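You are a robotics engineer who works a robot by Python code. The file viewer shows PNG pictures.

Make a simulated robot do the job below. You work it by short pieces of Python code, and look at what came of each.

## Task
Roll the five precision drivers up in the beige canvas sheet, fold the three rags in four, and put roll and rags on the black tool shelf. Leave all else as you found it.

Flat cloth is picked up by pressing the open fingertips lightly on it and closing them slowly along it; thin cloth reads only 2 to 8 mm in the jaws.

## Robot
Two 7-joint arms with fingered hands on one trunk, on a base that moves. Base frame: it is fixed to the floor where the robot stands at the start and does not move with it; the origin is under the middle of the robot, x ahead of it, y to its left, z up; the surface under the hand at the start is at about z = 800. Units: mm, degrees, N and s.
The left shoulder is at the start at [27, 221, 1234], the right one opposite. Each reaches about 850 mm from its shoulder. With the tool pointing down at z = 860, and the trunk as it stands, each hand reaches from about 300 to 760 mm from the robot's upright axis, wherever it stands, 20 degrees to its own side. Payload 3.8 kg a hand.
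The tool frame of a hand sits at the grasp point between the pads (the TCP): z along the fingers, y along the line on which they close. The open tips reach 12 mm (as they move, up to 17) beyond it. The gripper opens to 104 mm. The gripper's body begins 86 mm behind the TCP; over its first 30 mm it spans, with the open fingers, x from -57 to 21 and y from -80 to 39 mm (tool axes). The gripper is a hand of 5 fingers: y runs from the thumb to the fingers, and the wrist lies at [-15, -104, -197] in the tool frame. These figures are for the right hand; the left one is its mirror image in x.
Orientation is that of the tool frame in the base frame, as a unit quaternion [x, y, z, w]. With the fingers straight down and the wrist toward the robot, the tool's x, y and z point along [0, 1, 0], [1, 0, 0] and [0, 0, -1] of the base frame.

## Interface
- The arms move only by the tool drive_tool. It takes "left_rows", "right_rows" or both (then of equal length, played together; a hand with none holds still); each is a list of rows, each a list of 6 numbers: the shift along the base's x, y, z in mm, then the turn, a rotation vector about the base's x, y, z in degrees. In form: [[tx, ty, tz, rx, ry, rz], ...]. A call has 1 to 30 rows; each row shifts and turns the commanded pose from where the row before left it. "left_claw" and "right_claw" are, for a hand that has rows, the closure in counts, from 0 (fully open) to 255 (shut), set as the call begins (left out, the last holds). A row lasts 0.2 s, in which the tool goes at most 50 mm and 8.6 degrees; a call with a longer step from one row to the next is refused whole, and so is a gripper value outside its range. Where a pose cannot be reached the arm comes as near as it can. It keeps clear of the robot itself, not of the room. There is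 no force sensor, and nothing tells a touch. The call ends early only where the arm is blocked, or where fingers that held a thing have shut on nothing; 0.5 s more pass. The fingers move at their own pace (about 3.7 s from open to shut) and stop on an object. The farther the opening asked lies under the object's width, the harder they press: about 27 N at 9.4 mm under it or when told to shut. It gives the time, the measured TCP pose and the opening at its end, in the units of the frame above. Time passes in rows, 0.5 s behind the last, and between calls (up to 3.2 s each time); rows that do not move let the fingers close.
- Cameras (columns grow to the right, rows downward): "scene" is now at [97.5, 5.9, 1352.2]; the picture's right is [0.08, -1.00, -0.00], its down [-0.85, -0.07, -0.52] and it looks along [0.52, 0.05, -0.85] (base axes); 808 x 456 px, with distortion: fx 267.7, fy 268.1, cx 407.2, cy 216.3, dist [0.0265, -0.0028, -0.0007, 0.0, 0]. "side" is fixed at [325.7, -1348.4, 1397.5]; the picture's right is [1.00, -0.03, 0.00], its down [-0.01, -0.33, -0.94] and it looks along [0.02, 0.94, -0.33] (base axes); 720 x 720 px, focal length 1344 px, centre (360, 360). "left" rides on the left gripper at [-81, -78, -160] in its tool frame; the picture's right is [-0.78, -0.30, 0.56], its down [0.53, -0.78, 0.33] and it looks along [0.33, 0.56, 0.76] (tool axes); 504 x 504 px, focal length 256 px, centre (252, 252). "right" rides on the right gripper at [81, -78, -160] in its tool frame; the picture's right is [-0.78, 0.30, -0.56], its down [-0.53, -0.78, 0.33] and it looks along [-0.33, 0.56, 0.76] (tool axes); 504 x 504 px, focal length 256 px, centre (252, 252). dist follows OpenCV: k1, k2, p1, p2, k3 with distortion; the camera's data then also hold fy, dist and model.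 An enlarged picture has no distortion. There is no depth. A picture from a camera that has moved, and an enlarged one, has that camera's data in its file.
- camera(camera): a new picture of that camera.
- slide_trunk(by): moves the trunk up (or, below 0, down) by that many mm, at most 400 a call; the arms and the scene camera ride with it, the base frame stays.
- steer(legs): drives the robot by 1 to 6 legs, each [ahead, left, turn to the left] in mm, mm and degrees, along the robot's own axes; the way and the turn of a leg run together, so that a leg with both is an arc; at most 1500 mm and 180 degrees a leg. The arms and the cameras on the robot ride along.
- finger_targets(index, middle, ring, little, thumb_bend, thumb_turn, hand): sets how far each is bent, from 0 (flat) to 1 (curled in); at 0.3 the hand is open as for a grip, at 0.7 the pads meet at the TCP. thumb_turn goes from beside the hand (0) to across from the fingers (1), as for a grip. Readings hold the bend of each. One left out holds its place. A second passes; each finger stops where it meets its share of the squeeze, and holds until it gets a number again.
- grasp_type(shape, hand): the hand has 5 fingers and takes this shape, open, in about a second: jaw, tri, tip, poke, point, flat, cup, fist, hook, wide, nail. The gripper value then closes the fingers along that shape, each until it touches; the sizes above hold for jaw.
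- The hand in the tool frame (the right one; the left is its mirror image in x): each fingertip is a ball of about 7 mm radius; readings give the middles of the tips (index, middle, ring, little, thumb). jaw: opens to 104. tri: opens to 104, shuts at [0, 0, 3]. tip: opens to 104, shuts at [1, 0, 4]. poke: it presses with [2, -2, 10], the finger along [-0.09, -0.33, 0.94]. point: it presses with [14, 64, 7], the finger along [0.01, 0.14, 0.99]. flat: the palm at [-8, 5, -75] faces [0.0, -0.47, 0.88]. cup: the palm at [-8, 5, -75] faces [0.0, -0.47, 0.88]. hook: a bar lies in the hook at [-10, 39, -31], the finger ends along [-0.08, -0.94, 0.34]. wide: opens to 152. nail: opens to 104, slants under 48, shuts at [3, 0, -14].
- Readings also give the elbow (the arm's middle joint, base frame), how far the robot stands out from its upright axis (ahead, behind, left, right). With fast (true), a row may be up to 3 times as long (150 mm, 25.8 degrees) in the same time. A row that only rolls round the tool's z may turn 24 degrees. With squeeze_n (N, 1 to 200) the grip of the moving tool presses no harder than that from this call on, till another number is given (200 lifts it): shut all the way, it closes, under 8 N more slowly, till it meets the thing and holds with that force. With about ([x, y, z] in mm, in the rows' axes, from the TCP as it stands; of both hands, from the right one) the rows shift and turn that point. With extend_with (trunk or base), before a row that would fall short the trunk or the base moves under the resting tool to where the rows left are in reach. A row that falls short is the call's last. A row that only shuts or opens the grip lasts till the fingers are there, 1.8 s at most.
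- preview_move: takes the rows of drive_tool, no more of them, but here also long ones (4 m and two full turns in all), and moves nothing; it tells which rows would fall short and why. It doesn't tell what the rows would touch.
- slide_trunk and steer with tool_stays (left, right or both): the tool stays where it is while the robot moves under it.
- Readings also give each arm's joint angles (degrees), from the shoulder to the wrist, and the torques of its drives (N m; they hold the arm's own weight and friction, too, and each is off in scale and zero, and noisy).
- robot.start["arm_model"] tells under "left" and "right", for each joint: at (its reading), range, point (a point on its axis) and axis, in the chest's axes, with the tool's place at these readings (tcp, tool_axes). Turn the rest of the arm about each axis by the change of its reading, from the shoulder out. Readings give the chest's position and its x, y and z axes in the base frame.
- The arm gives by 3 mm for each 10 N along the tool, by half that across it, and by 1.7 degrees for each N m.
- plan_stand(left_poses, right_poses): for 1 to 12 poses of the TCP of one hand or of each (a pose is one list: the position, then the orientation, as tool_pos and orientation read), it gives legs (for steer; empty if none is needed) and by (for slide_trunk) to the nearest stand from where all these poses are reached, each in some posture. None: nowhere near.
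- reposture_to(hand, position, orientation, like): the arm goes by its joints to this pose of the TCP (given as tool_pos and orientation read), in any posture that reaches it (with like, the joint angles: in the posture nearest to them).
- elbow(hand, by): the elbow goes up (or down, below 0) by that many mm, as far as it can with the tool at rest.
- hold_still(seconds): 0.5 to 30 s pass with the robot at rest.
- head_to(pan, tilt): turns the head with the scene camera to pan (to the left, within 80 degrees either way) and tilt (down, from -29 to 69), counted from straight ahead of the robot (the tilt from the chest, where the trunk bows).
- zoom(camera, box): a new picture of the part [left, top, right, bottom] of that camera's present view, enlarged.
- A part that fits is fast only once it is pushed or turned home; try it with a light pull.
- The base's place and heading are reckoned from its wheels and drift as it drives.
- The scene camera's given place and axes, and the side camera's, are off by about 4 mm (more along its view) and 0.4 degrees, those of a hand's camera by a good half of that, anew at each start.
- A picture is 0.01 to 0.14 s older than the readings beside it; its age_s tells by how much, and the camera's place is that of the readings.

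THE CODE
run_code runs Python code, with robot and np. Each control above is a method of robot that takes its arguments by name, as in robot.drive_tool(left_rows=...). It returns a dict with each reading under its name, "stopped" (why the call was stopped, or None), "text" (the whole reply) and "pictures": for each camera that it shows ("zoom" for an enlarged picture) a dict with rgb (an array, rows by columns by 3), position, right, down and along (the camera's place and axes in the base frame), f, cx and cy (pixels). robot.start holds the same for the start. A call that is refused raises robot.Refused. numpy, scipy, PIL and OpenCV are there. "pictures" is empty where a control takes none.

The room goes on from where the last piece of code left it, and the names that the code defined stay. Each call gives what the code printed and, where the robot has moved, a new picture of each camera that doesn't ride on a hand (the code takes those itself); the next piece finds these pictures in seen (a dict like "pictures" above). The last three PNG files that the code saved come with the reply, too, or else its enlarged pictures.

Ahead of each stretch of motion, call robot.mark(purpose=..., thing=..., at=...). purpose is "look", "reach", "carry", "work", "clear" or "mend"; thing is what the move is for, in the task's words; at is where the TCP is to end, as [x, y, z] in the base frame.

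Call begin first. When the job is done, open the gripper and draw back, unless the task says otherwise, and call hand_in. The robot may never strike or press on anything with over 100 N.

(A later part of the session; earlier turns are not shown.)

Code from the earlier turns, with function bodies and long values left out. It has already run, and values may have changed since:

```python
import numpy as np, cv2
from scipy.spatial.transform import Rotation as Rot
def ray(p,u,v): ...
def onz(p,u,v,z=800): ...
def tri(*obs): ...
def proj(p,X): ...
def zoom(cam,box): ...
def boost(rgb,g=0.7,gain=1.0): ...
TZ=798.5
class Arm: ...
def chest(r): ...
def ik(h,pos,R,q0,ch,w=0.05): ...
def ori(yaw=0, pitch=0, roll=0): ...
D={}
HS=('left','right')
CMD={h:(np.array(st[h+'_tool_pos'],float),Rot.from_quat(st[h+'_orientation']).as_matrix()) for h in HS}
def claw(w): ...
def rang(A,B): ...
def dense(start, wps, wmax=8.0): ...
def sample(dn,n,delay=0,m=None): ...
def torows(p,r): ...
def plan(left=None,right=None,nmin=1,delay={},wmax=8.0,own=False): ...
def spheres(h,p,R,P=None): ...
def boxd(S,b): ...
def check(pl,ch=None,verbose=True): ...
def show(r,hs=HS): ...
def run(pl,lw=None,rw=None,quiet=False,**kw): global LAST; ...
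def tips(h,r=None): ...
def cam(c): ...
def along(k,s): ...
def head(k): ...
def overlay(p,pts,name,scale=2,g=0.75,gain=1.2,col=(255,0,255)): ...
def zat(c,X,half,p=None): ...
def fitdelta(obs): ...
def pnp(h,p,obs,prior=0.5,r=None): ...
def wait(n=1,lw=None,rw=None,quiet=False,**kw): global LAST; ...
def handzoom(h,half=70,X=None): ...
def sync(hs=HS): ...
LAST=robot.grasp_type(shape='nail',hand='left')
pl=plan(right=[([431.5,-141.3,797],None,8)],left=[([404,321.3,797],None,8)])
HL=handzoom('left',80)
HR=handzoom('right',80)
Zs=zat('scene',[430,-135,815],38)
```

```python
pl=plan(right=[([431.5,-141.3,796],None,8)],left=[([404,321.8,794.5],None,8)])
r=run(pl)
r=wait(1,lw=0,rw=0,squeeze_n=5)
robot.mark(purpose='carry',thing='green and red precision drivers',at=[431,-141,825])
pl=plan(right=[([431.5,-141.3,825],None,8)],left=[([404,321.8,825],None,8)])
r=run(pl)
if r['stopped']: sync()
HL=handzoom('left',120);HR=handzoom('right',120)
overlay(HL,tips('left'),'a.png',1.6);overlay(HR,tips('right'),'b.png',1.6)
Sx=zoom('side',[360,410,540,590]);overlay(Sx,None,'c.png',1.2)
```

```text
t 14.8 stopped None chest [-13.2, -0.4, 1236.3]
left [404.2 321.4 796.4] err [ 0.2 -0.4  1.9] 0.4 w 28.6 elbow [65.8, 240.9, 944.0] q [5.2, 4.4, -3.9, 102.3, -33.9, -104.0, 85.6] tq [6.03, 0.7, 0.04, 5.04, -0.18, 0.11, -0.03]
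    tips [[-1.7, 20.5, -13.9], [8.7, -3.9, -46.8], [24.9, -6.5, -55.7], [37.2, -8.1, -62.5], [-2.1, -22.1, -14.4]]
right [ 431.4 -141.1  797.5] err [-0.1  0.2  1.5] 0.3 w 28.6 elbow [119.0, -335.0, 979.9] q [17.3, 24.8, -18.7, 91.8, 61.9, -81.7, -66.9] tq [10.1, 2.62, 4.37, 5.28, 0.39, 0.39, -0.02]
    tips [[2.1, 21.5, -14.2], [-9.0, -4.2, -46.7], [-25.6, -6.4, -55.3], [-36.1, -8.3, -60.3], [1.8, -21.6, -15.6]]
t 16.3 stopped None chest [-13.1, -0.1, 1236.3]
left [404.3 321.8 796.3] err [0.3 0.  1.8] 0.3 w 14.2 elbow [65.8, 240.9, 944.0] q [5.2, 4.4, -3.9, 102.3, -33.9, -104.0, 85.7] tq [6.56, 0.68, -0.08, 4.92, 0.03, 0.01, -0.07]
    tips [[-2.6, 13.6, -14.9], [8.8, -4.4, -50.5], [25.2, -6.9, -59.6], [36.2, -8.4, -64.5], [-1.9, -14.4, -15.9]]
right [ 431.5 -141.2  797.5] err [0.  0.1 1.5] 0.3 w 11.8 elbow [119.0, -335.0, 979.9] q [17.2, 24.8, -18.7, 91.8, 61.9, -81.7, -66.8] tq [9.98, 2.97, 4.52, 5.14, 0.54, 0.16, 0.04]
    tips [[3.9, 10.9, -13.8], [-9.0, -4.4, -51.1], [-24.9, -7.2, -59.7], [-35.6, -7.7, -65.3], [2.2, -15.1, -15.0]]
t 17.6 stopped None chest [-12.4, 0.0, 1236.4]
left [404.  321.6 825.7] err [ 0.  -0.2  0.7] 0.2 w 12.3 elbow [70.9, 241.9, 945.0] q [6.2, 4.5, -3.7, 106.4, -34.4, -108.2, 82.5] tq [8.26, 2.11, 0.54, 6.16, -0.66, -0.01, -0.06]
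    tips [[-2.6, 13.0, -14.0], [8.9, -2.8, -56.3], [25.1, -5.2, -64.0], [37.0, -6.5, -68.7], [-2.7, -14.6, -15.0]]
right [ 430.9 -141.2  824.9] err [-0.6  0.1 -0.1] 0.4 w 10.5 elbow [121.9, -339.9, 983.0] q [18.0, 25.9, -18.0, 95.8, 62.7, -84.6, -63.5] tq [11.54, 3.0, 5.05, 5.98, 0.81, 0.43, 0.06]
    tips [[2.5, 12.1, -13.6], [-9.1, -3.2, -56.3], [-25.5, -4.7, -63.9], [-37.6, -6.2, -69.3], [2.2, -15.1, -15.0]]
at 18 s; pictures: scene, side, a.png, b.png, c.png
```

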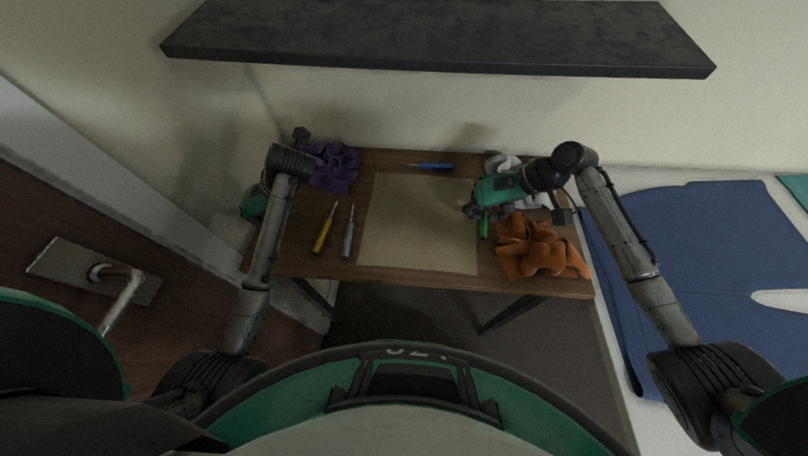

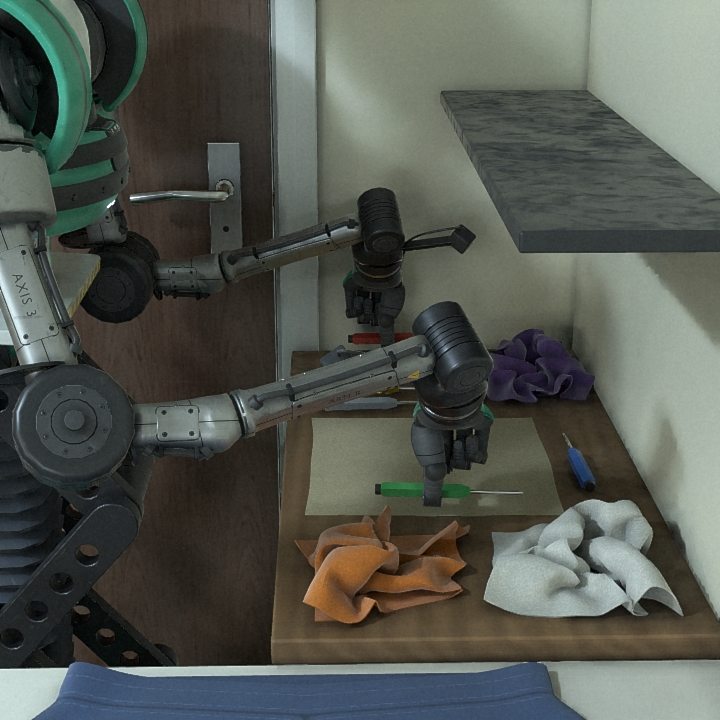

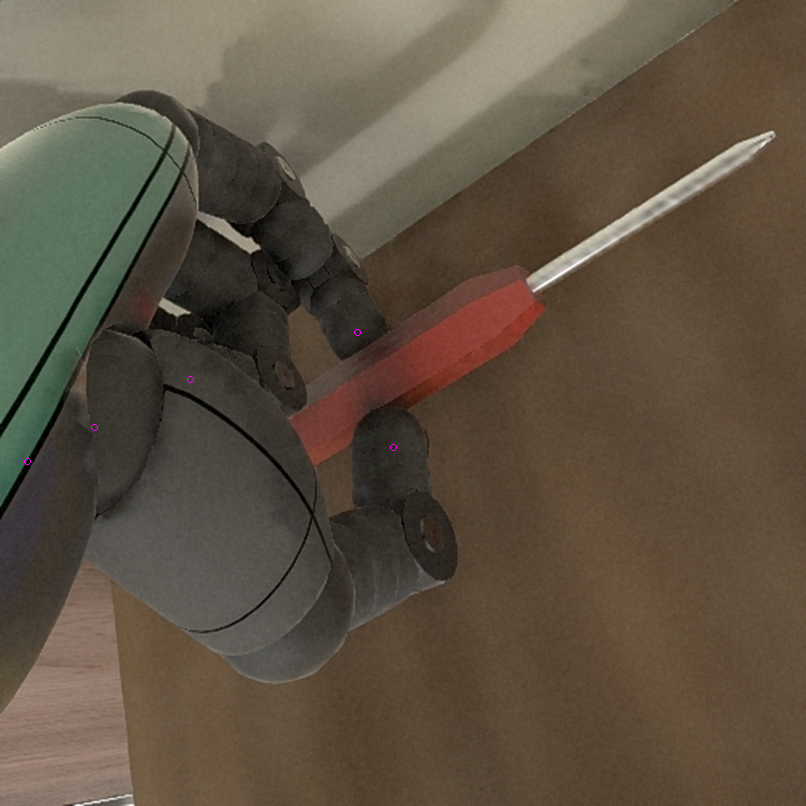

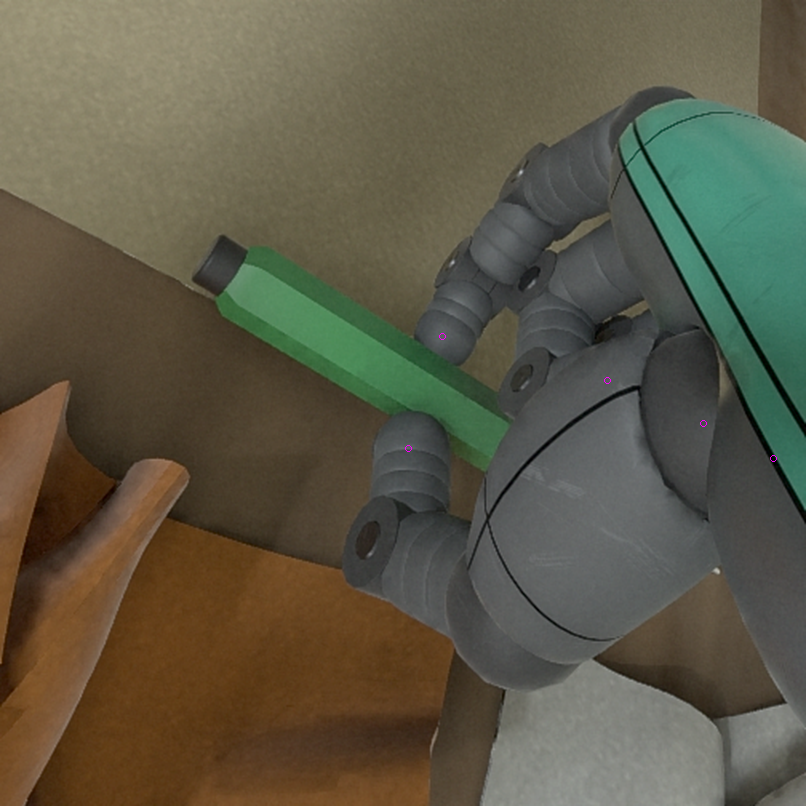

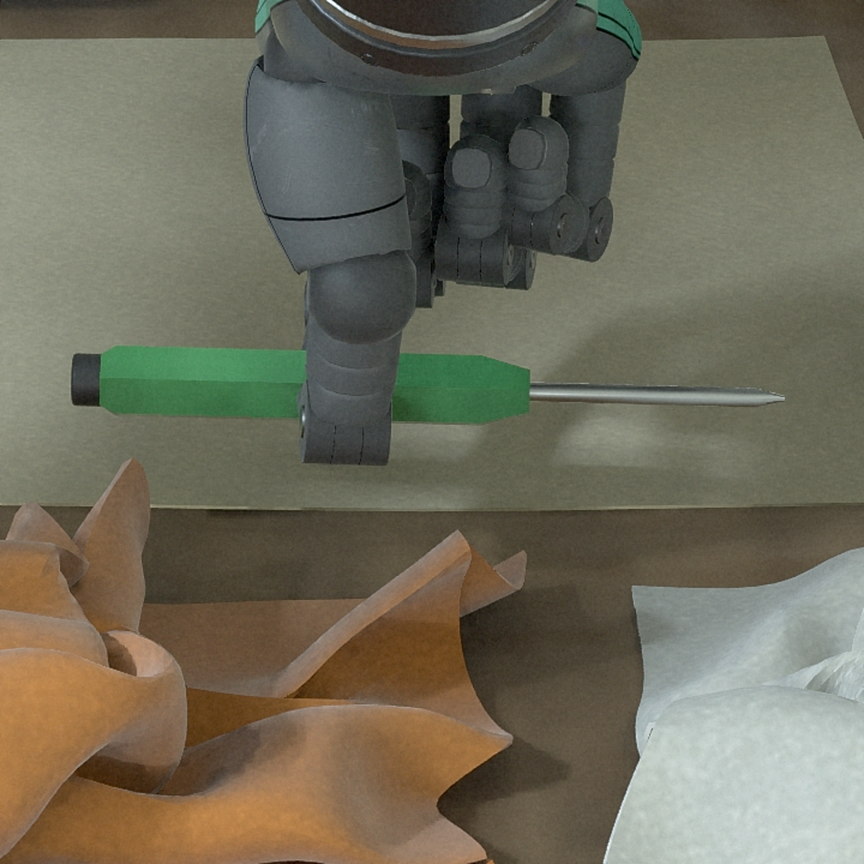

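```python
def tool(h,X,r=None):
    r=r or LAST;return Rot.from_quat(r[h+'_orientation']).as_matrix().T@(np.array(X)-np.array(r[h+'_tool_pos']))
gb,gt=onz(HR,207/1.6,259/1.6,840),onz(HR,720/1.6,573/1.6,840);print('green in tool',tool('right',gb),tool('right',gt))
rt,rr_=onz(HL,775/1.6,134/1.6,841),onz(HL,534/1.6,287/1.6,841);print('red in tool',tool('left',rr_),tool('left',rt))
sc=seen['scene']
print([onz(sc,*uv,TZ) for uv in ((356,265),(373,172),(473,178),(477,275))])
robot.mark(purpose='carry',thing='green precision driver',at=[481,8,802])
pl=plan(right=[([450,-80,842],ori(45)),([479,2,826],ori(3),30),([481,8,803],ori(0),10)])
check(pl)
r=run(pl)
Zs=zoom('scene',[335,160,545,280]);overlay(Zs,tips('right'),'a.png',1.6)
HR=handzoom('right',140);overlay(HR,tips('right'),'b.png',1.6)
Sx=zoom('side',[400,380,560,540]);overlay(Sx,tips('right'),'c.png',1.2)
```

```text
green in tool [ 55.5  -2.9 -15.2] [-90.2  -2.1 -14.9]
red in tool [-42.8  -1.  -15.4] [-93.1  -0.5 -15.5]
[array([304.5, 137.5, 798.5]), array([570.6, 139.5, 798.5]), array([ 570. , -128.7,  798.5]), array([ 302.6, -124.4,  798.5])]
right end q [ 10.7  -9.  -27.9  92.6 -22.  -70.5  28.9] elbow [  89.6 -161.6  953.7]
rows 14 {'hands': (56, (11, 14), 13)}
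every row is in reach
t 20.9 stopped None chest [-12.3, 0.0, 1236.4]
right [480.8   7.3 803.2] err [-0.2 -0.7  0.2] 0.2 w 10.3 elbow [141.0, -233.9, 964.0] q [22.1, 6.7, -44.5, 92.8, -8.5, -75.3, 46.3] tq [10.89, -4.75, 3.78, 6.6, -0.34, 0.77, 0.01]
    tips [[2.5, 12.1, -13.6], [-9.1, -3.2, -56.3], [-25.5, -4.7, -63.9], [-37.6, -6.2, -69.3], [2.2, -15.1, -15.0]]
at 21 s; pictures: scene, side, a.png, b.png, c.png
```

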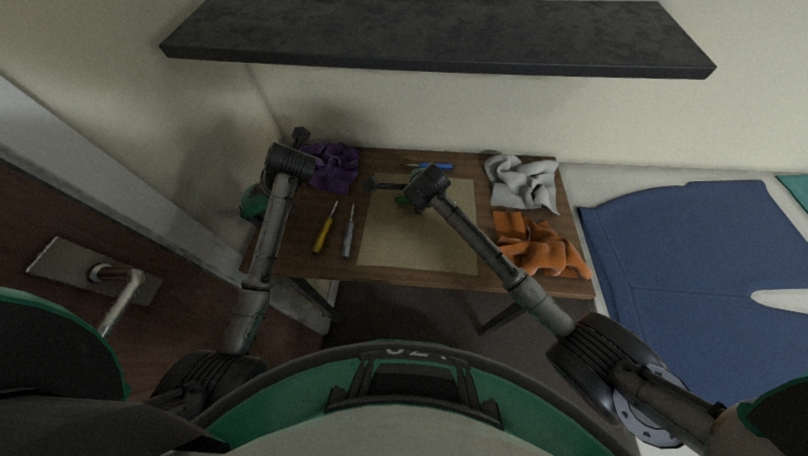

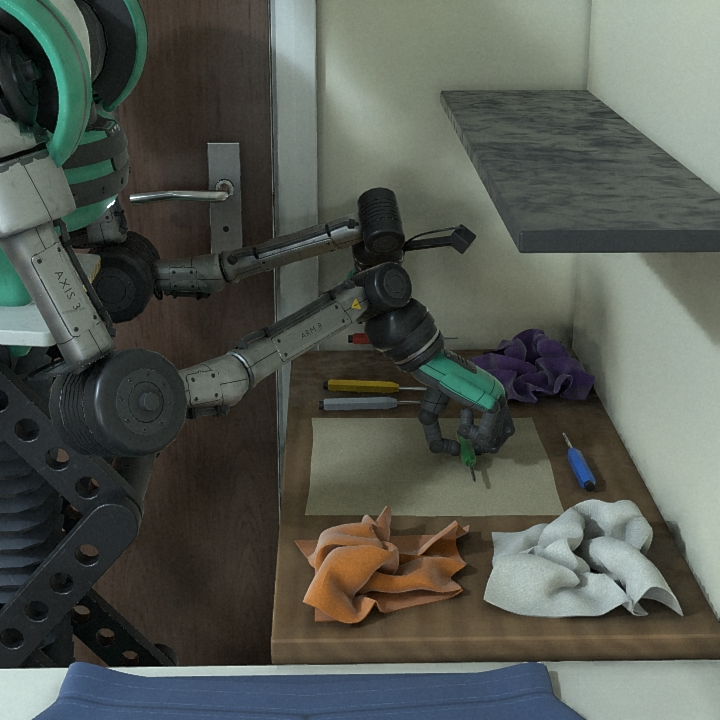

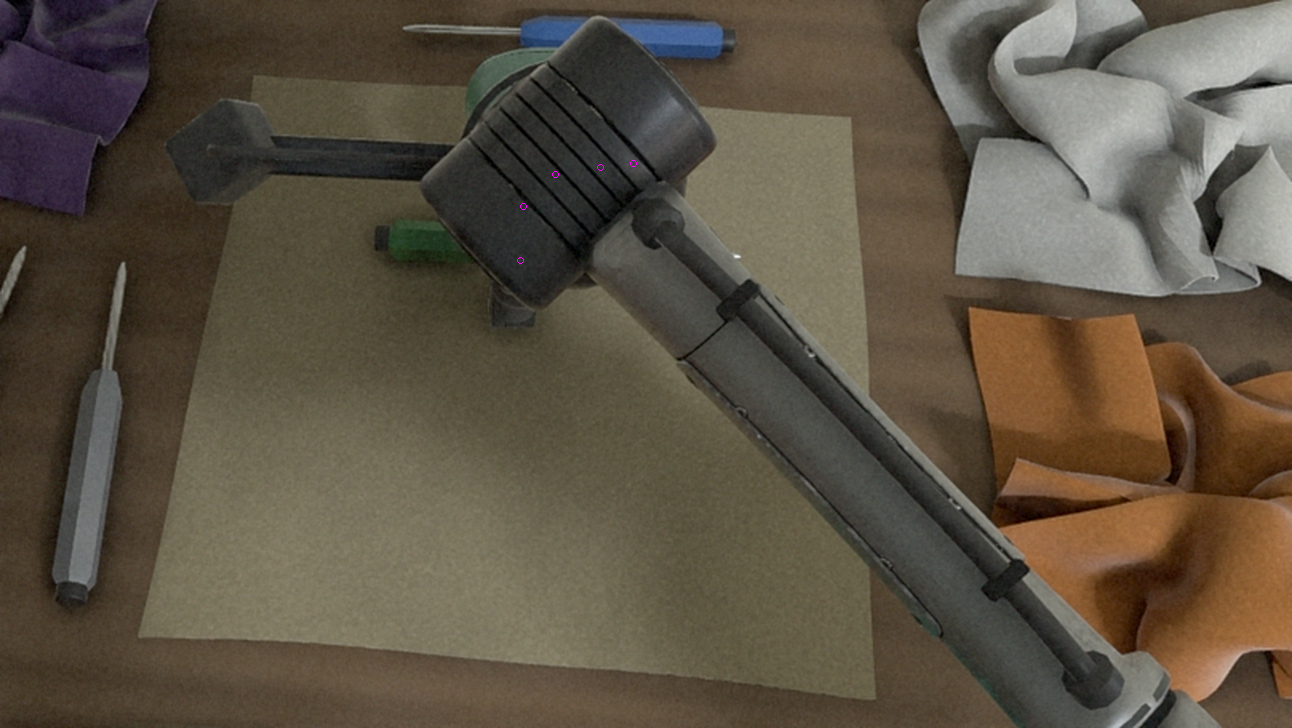

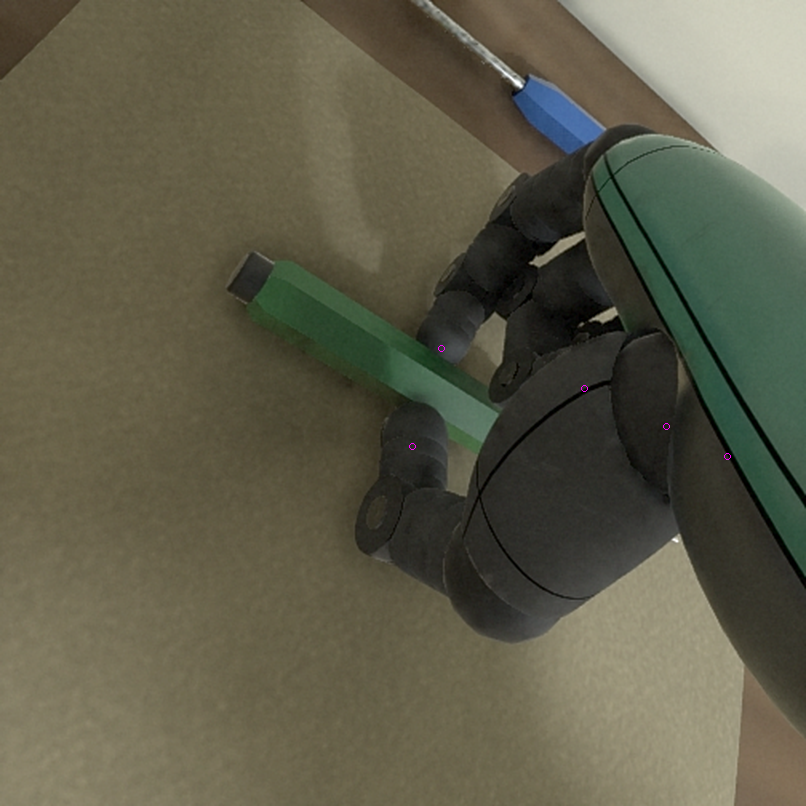

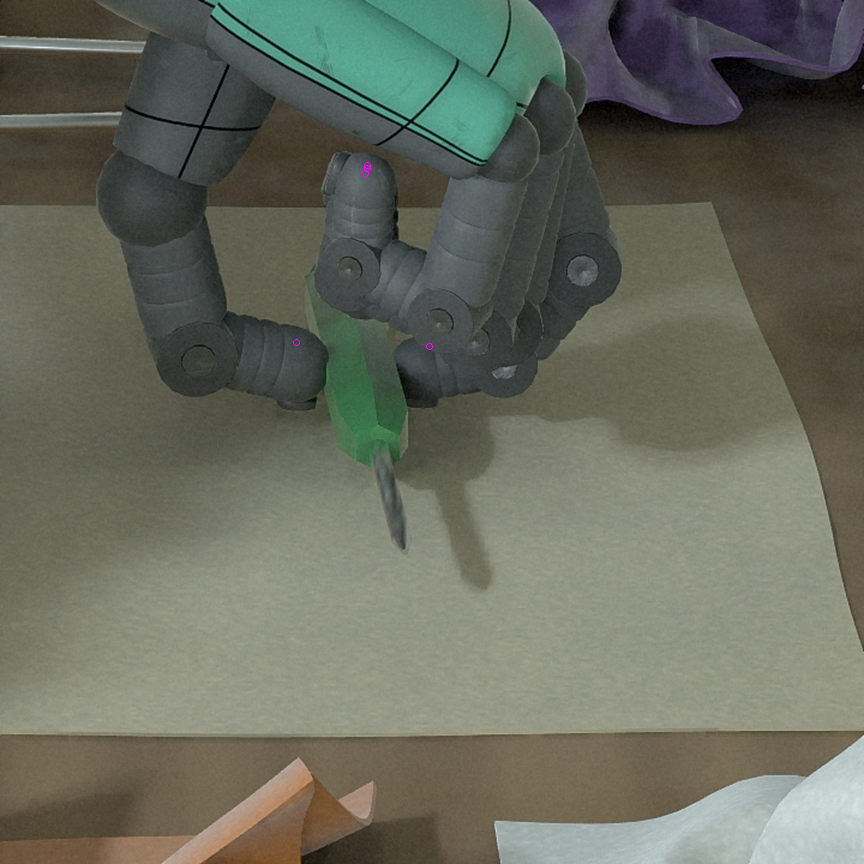

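```python
br=onz(HR,520/1.6,85/1.6,811);b2=onz(HR,418/1.6,0,811);print('blue root (right told)',br,b2)
print('green cam frame',tri((Zs,738/1.6,256/1.6),(Sx,404/1.2,549/1.2)),onz(Zs,375/1.6,238/1.6,812))
pl=plan(right=[([481,8,800.3],None,8)])
run(pl,quiet=True)
robot.mark(purpose='clear',thing='green precision driver',at=[481,8,830])
wait(1,rw=28,quiet=True)
# blue: grip 55 mm from the butt = 40 mm from the shaft root
bp=np.array([br[0]+0.7+1.5,br[1]-40-2,0])
robot.mark(purpose='reach',thing='blue precision driver',at=[float(bp[0]),float(bp[1]),822])
pl=plan(right=[([484,7,826],None,15),([540,-8,838],None,35),([bp[0],bp[1],822],ori(1),25)])
check(pl)
r=run(pl)
Zs=zoom('scene',[335,140,545,260]);overlay(Zs,tips('right'),'a.png',1.6)
HR=handzoom('right',140);overlay(HR,tips('right'),'b.png',1.6)
Sx=zoom('side',[440,370,640,570]);overlay(Sx,tips('right'),'c.png',1.2)
```

```text
blue root (right told) [601.   10.8 811. ] [600.5  55.4 811. ]
green cam frame (array([478.6, -77.4, 811.9]), [0.0, 0.0]) [476.2  69.1 812. ]
right end q [ 39.9   3.9 -39.   68.4   3.5 -65.2  36.8] elbow [ 219.9 -222.5 1012.5]
rows 8 {'hands': (52, (11, 14), 2), 'right back': (4, 4, 8)}
every row is in reach
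t 25.3 stopped None chest [-12.3, 0.0, 1236.1]
right [603.1 -31.9 821.7] err [-0.1 -0.7 -0.3] 0.2 w 28.3 elbow [229.1, -237.0, 1021.0] q [42.7, 7.2, -45.2, 68.6, 7.5, -64.9, 41.4] tq [15.39, -2.09, 4.62, 6.3, -0.37, 0.74, 0.08]
    tips [[1.9, 21.2, -14.3], [-9.2, -4.3, -46.9], [-25.1, -6.4, -55.0], [-37.3, -7.6, -62.3], [3.0, -22.8, -15.5]]
at 25 s; pictures: scene, side, a.png, b.png, c.png
```

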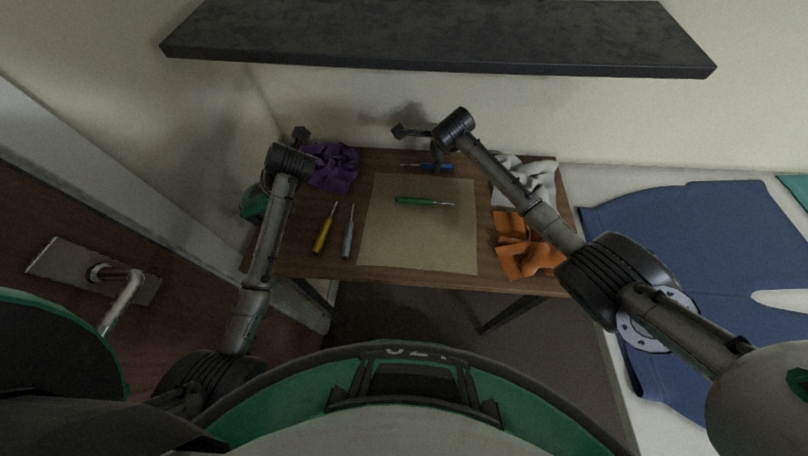

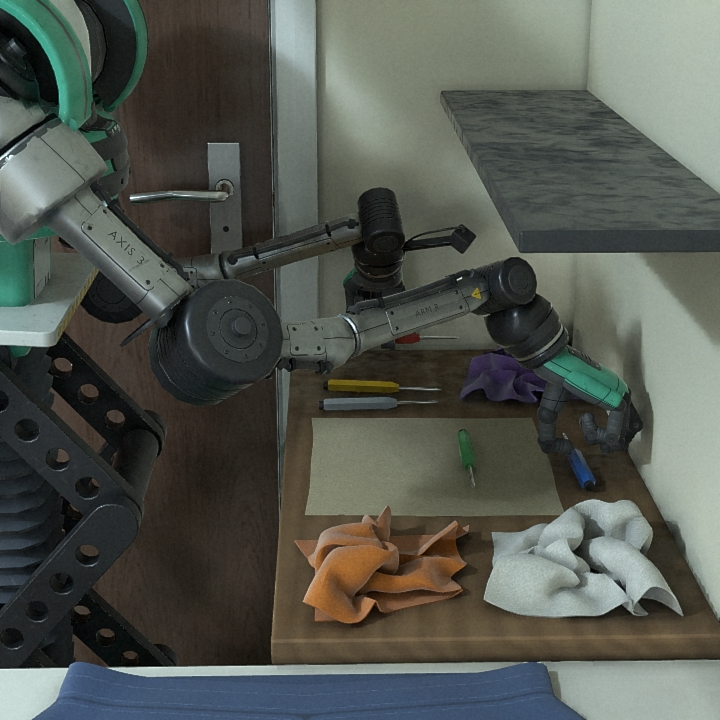

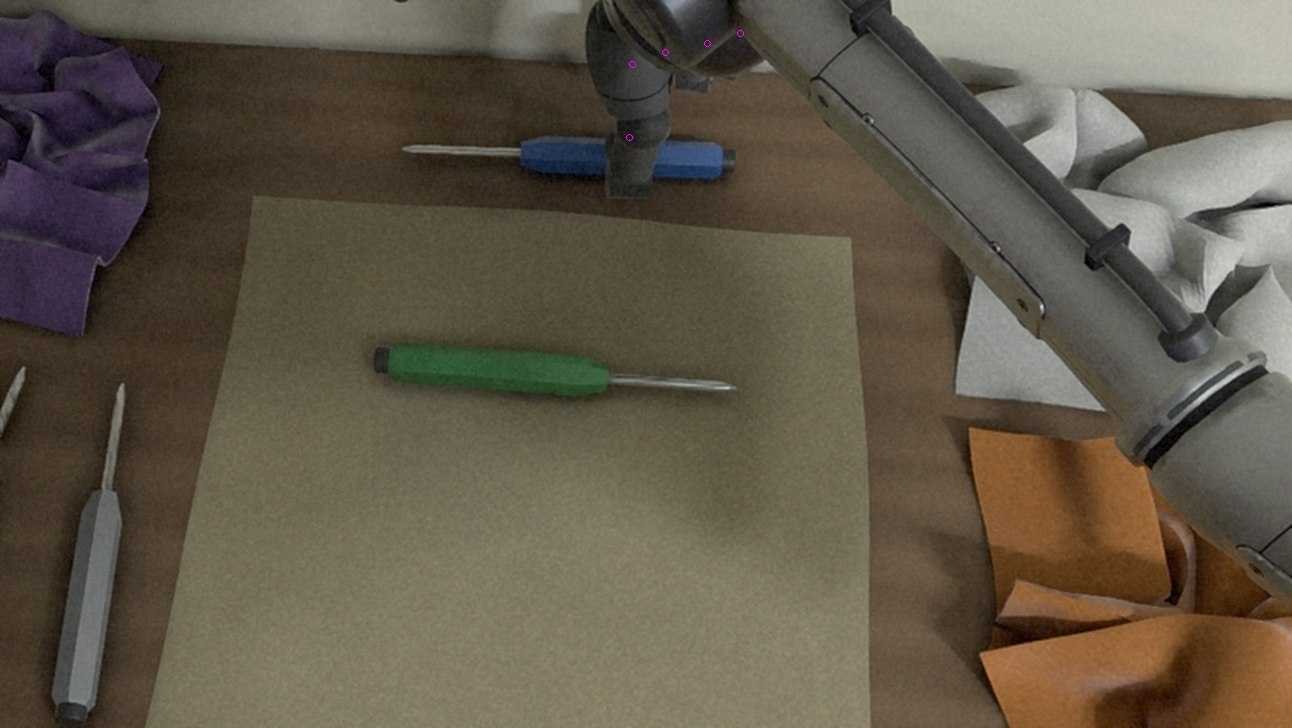

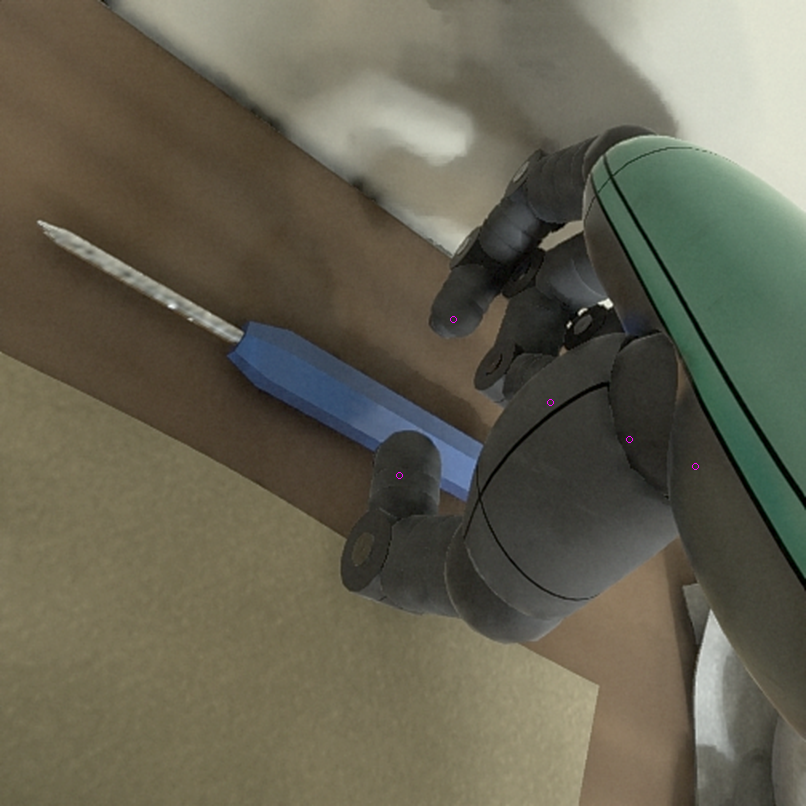

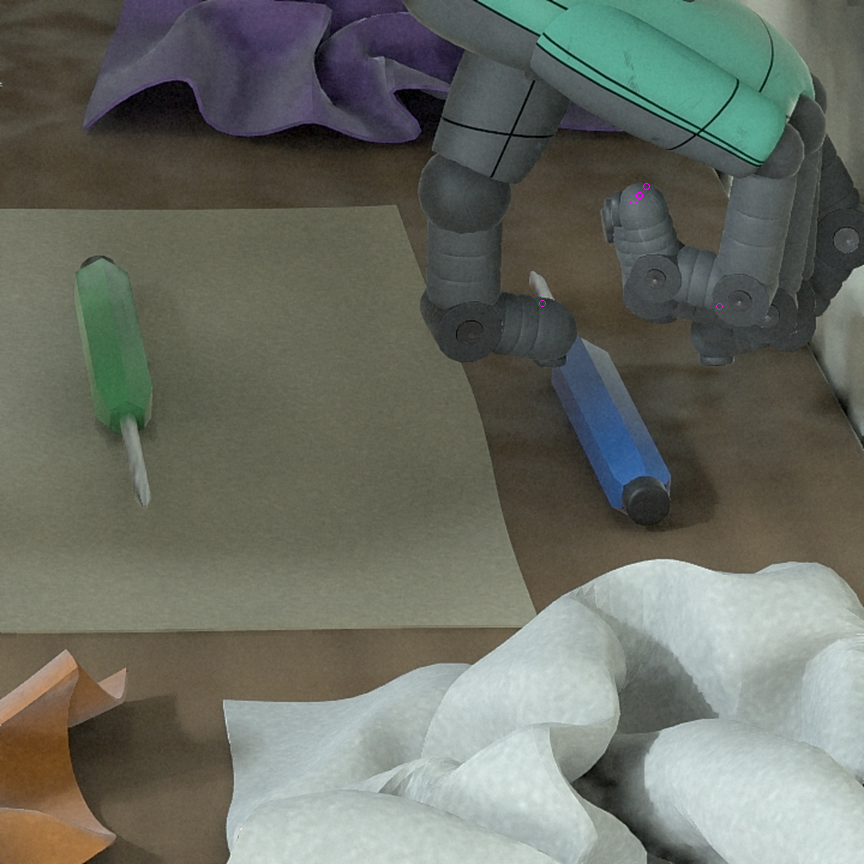

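```python
b1=onz(HR,40/1.6,222/1.6,811);b2=onz(HR,240/1.6,339/1.6,811);print(b1,b2,tips('right')[[0,4]].mean(0))
print(fitdelta([(HR,40/1.6,222/1.6,D['blue'][1]),(HR,599/1.6,686/1.6,onz(Zs,851/1.6,238/1.6,799))]))
CV=np.array([onz(Zs,253/1.6,197/1.6,799),onz(Zs,851/1.6,238/1.6,799)]);print(CV)
print('green',onz(Zs,374/1.6,360/1.6,806.5),onz(Zs,736/1.6,387/1.6,806.5))
d=(b2-b1)/np.linalg.norm(b2-b1);gp=b2+d*41;print(gp)
robot.mark(purpose='reach',thing='blue precision driver',at=[float(gp[0]),float(gp[1]),797])
pl=plan(right=[([gp[0]+0.5,gp[1]-2,810],None,8),([gp[0]+0.5,gp[1]-2,797],None,8)])
r=run(pl)
```

```text
[599.3  64.5 811. ] [600.  12. 811.] [602.2 -29.4 836.6]
(array([-3.1,  4. , -4.7]), [0.4, 0.4])
[[ 568.3  133.5  799. ]
 [ 565.  -129.2  799. ]]
green [479.3  70.  806.5] [477.3 -77.3 806.5]
[600.5 -29.  811. ]
t 26.4 stopped None chest [-12.3, 0.1, 1236.1]
right [601.  -31.1 798. ] err [ 0.  -0.1  1. ] 0.3 w 28.3 elbow [225.0, -232.0, 1017.1] q [41.7, 6.4, -45.7, 65.4, 6.1, -61.4, 42.2] tq [14.63, -3.35, 4.48, 5.8, -0.24, 0.71, 0.07]
    tips [[1.9, 21.2, -14.3], [-9.2, -4.3, -46.9], [-25.1, -6.4, -55.0], [-37.3, -7.6, -62.3], [3.0, -22.8, -15.5]]
at 26 s; pictures: scene, side
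```

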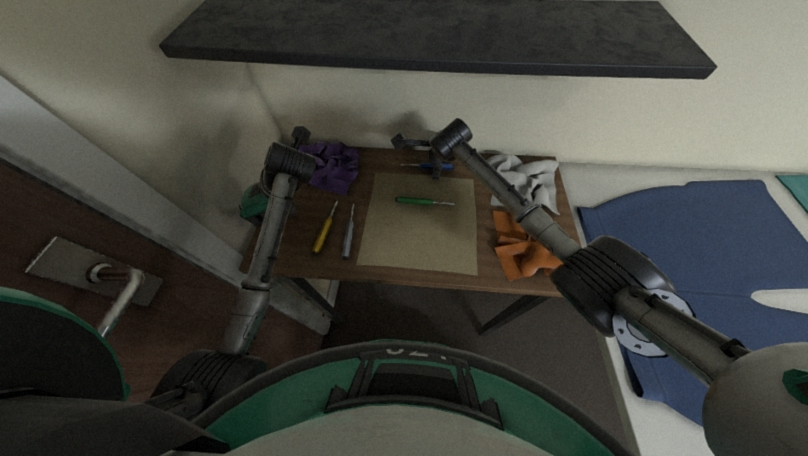

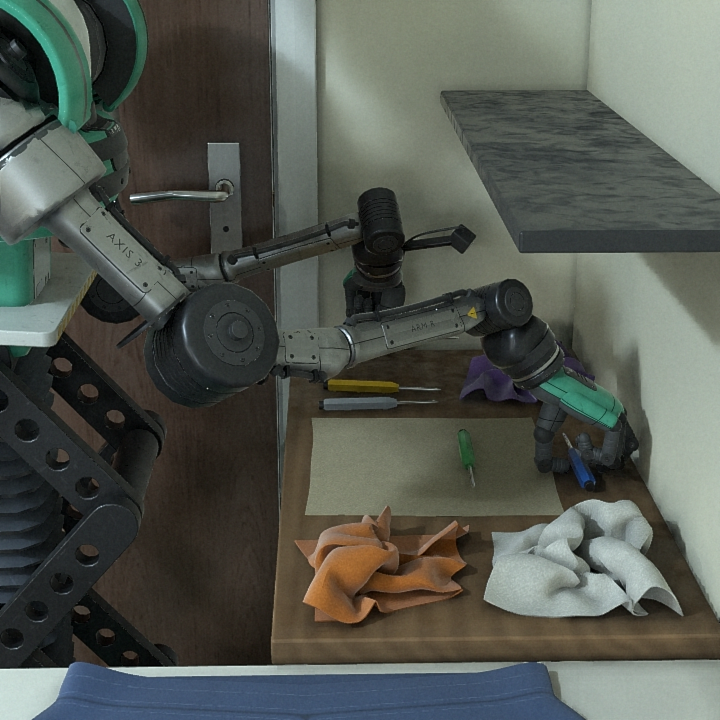

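```python
run(plan(right=[([601,-31,796],None,8)]),quiet=True)
wait(1,rw=0,squeeze_n=5)
robot.mark(purpose='carry',thing='blue precision driver',at=[449,-14,816])
pl=plan(right=[([600,-31,816],None,8),([570,-27,832],None,25),([470,-16,828],ori(0),35),([449,-14,817],ori(-0.5),15)])
r=run(pl)
if r['stopped']: sync(['right'])
HR=handzoom('right',140);overlay(HR,tips('right'),'b.png',1.6)
Sx=zoom('side',[400,390,520,510]);overlay(Sx,tips('right'),'c.png',1.2)
```

```text
t 28.3 stopped None chest [-12.6, 0.1, 1236.1]
right [601.2 -30.7 797.1] err [0.2 0.3 1.1] 0.5 w 13.5 elbow [224.1, -232.2, 1017.2] q [41.6, 6.3, -45.8, 65.3, 6.0, -61.1, 42.4] tq [13.33, -2.14, 3.8, 5.42, 0.02, 0.16, -0.06]
    tips [[3.0, 13.0, -14.9], [-9.3, -4.0, -50.9], [-24.6, -6.7, -59.1], [-35.7, -7.9, -66.7], [2.8, -15.4, -16.4]]
t 30.7 stopped None chest [-12.5, 0.0, 1236.9]
right [448.2 -14.1 816.6] err [-0.8 -0.1 -0.4] 0.2 w 12.2 elbow [139.9, -282.1, 971.1] q [22.8, 16.6, -50.6, 103.4, -3.6, -80.0, 53.3] tq [11.12, -2.81, 5.01, 6.16, -0.47, 0.61, 0.0]
    tips [[2.1, 12.6, -14.5], [-9.6, -3.2, -56.8], [-23.8, -6.1, -63.7], [-36.7, -7.8, -68.9], [3.0, -14.8, -15.2]]
at 31 s; pictures: scene, side, b.png, c.png
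```

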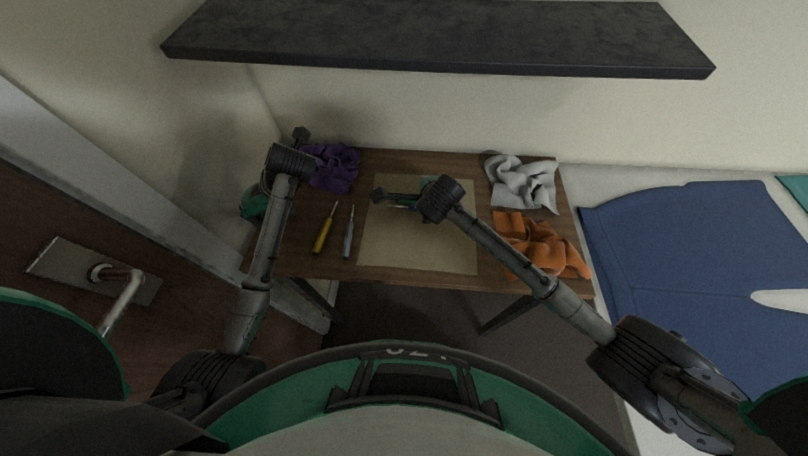

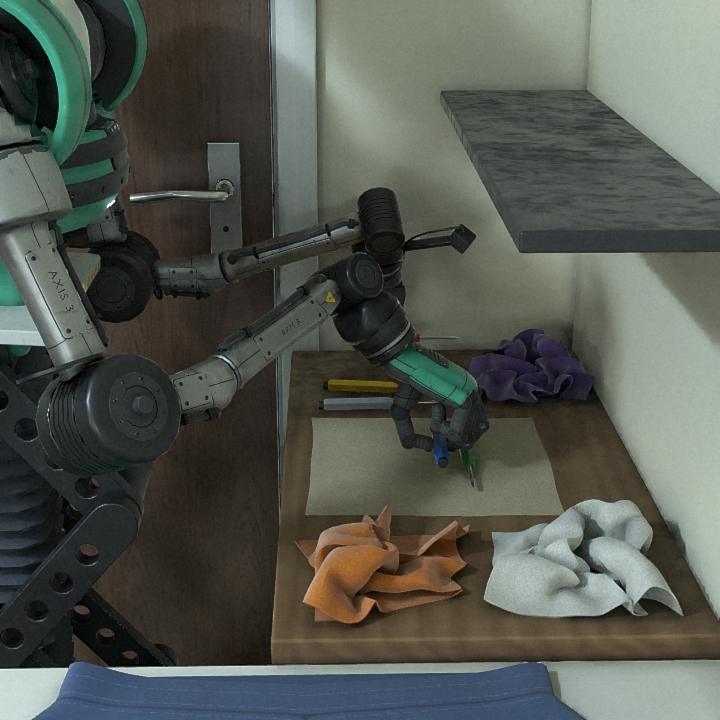

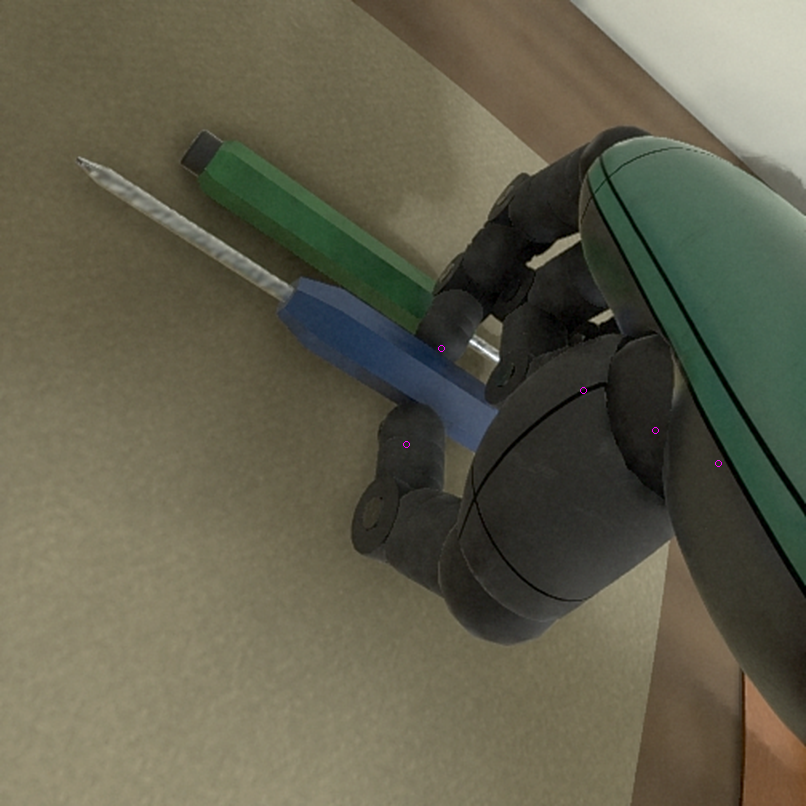

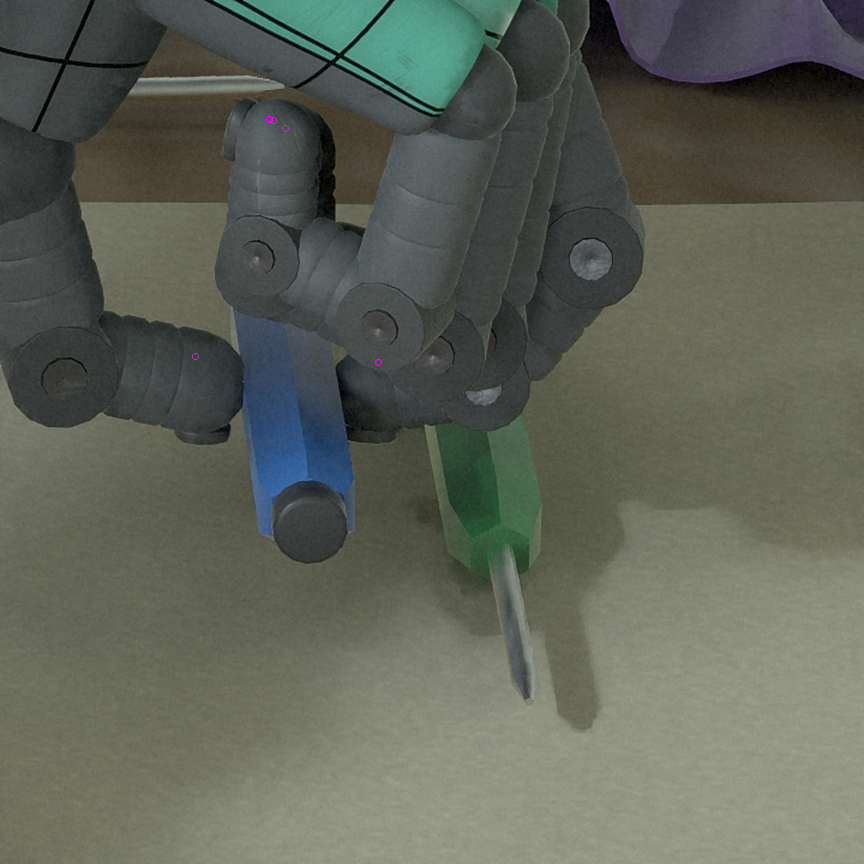

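```python
run(plan(right=[([450,-14,815],None,8)]),quiet=True)
robot.mark(purpose='clear',thing='blue precision driver',at=[470,-200,880])
wait(1,rw=26,quiet=True)
pl=plan(right=[([450,-18,838],None,20),([462,-110,875],ori(10)),([470,-215,885],ori(20))],
        left=[([408,280,848],ori(72),20),([440,120,858],ori(25)),([463,20,832],ori(0),25)],delay={'left':1},own=True)
check(pl)
```

```text
left end q [ 14.9   6.4 -37.2 103.3 -10.5 -79.3  38.4] elbow [108.9 235.9 953.2]
right end q [ 17.7  51.5 -27.4 115.   41.4 -62.6  18.6] elbow [ 100.2 -441.1 1054.7]
rows 15 {'left leftwall': (25, 3, 0), 'hands': (56, (14, 14), 15)}
every row is in reach
at 33 s; pictures: scene, side
```

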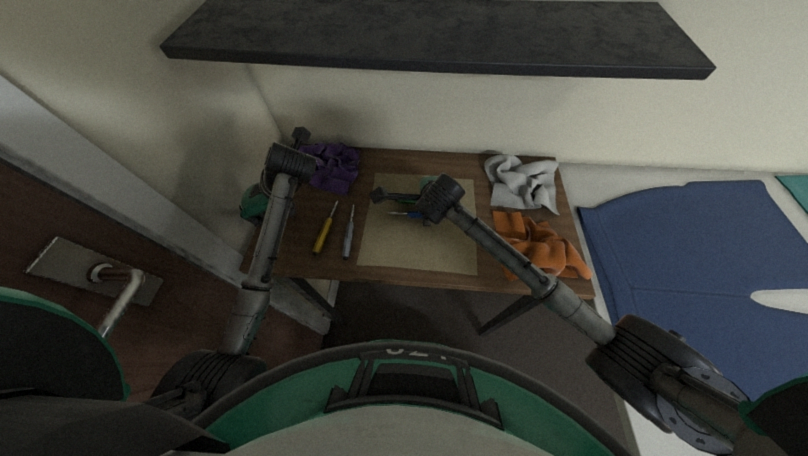

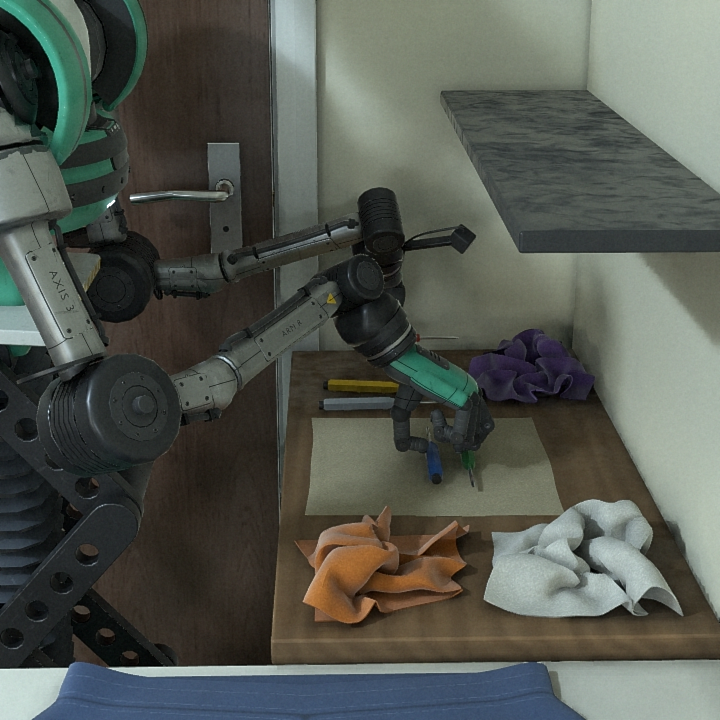

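```python
pl=plan(right=[([451,-18,838],None,20),([490,-110,866],ori(8)),([550,-205,868],ori(15))],
        left=[([408,280,848],ori(72),20),([440,120,858],ori(25)),([461,8,828],ori(0),25)],delay={'left':1},own=True)
check(pl)
robot.mark(purpose='carry',thing='red precision driver',at=[461,8,828])
r=run(pl)
HL=handzoom('left',140);overlay(HL,tips('left'),'b.png',1.6)
Sx=zoom('side',[390,390,510,510]);overlay(Sx,tips('left'),'c.png',1.2)
```

```text
left end q [ 15.2   5.1 -38.4 101.9 -11.8 -79.   39.5] elbow [109.8 228.8 953.2]
right end q [ 30.5  38.4 -32.7  96.2  36.3 -63.4  16.2] elbow [ 158.2 -389.8 1033.5]
rows 16 {'left leftwall': (25, 3, 0), 'right shelf': (22, 11, 8), 'hands': (48, (14, 14), 16)}
every row is in reach
t 36.4 stopped None chest [-12.5, -0.2, 1236.6]
left [461.5   6.6 827.9] err [ 0.5 -1.4 -0.1] 0.3 w 12.3 elbow [137.9, 261.9, 966.1] q [21.8, 12.2, -46.2, 101.8, -5.1, -80.2, 48.0] tq [9.29, -1.8, 3.17, 6.86, -0.44, 0.53, 0.01]
    tips [[-2.6, 13.0, -14.0], [8.9, -2.8, -56.3], [25.1, -5.2, -64.0], [37.0, -6.5, -68.7], [-2.7, -14.6, -15.0]]
right [ 549.8 -205.3  868.3] err [-0.2 -0.3  0.3] 0.3 w 25.5 elbow [158.8, -391.0, 1034.9] q [30.8, 38.8, -33.2, 96.4, 36.4, -63.4, 16.9] tq [12.82, 3.74, 7.28, 5.52, 0.02, 0.86, 0.01]
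    tips [[1.9, 20.3, -12.8], [-9.2, -3.6, -47.7], [-25.1, -7.4, -55.0], [-35.5, -7.8, -61.9], [2.2, -21.8, -15.2]]
at 36 s; pictures: scene, side, b.png, c.png
```

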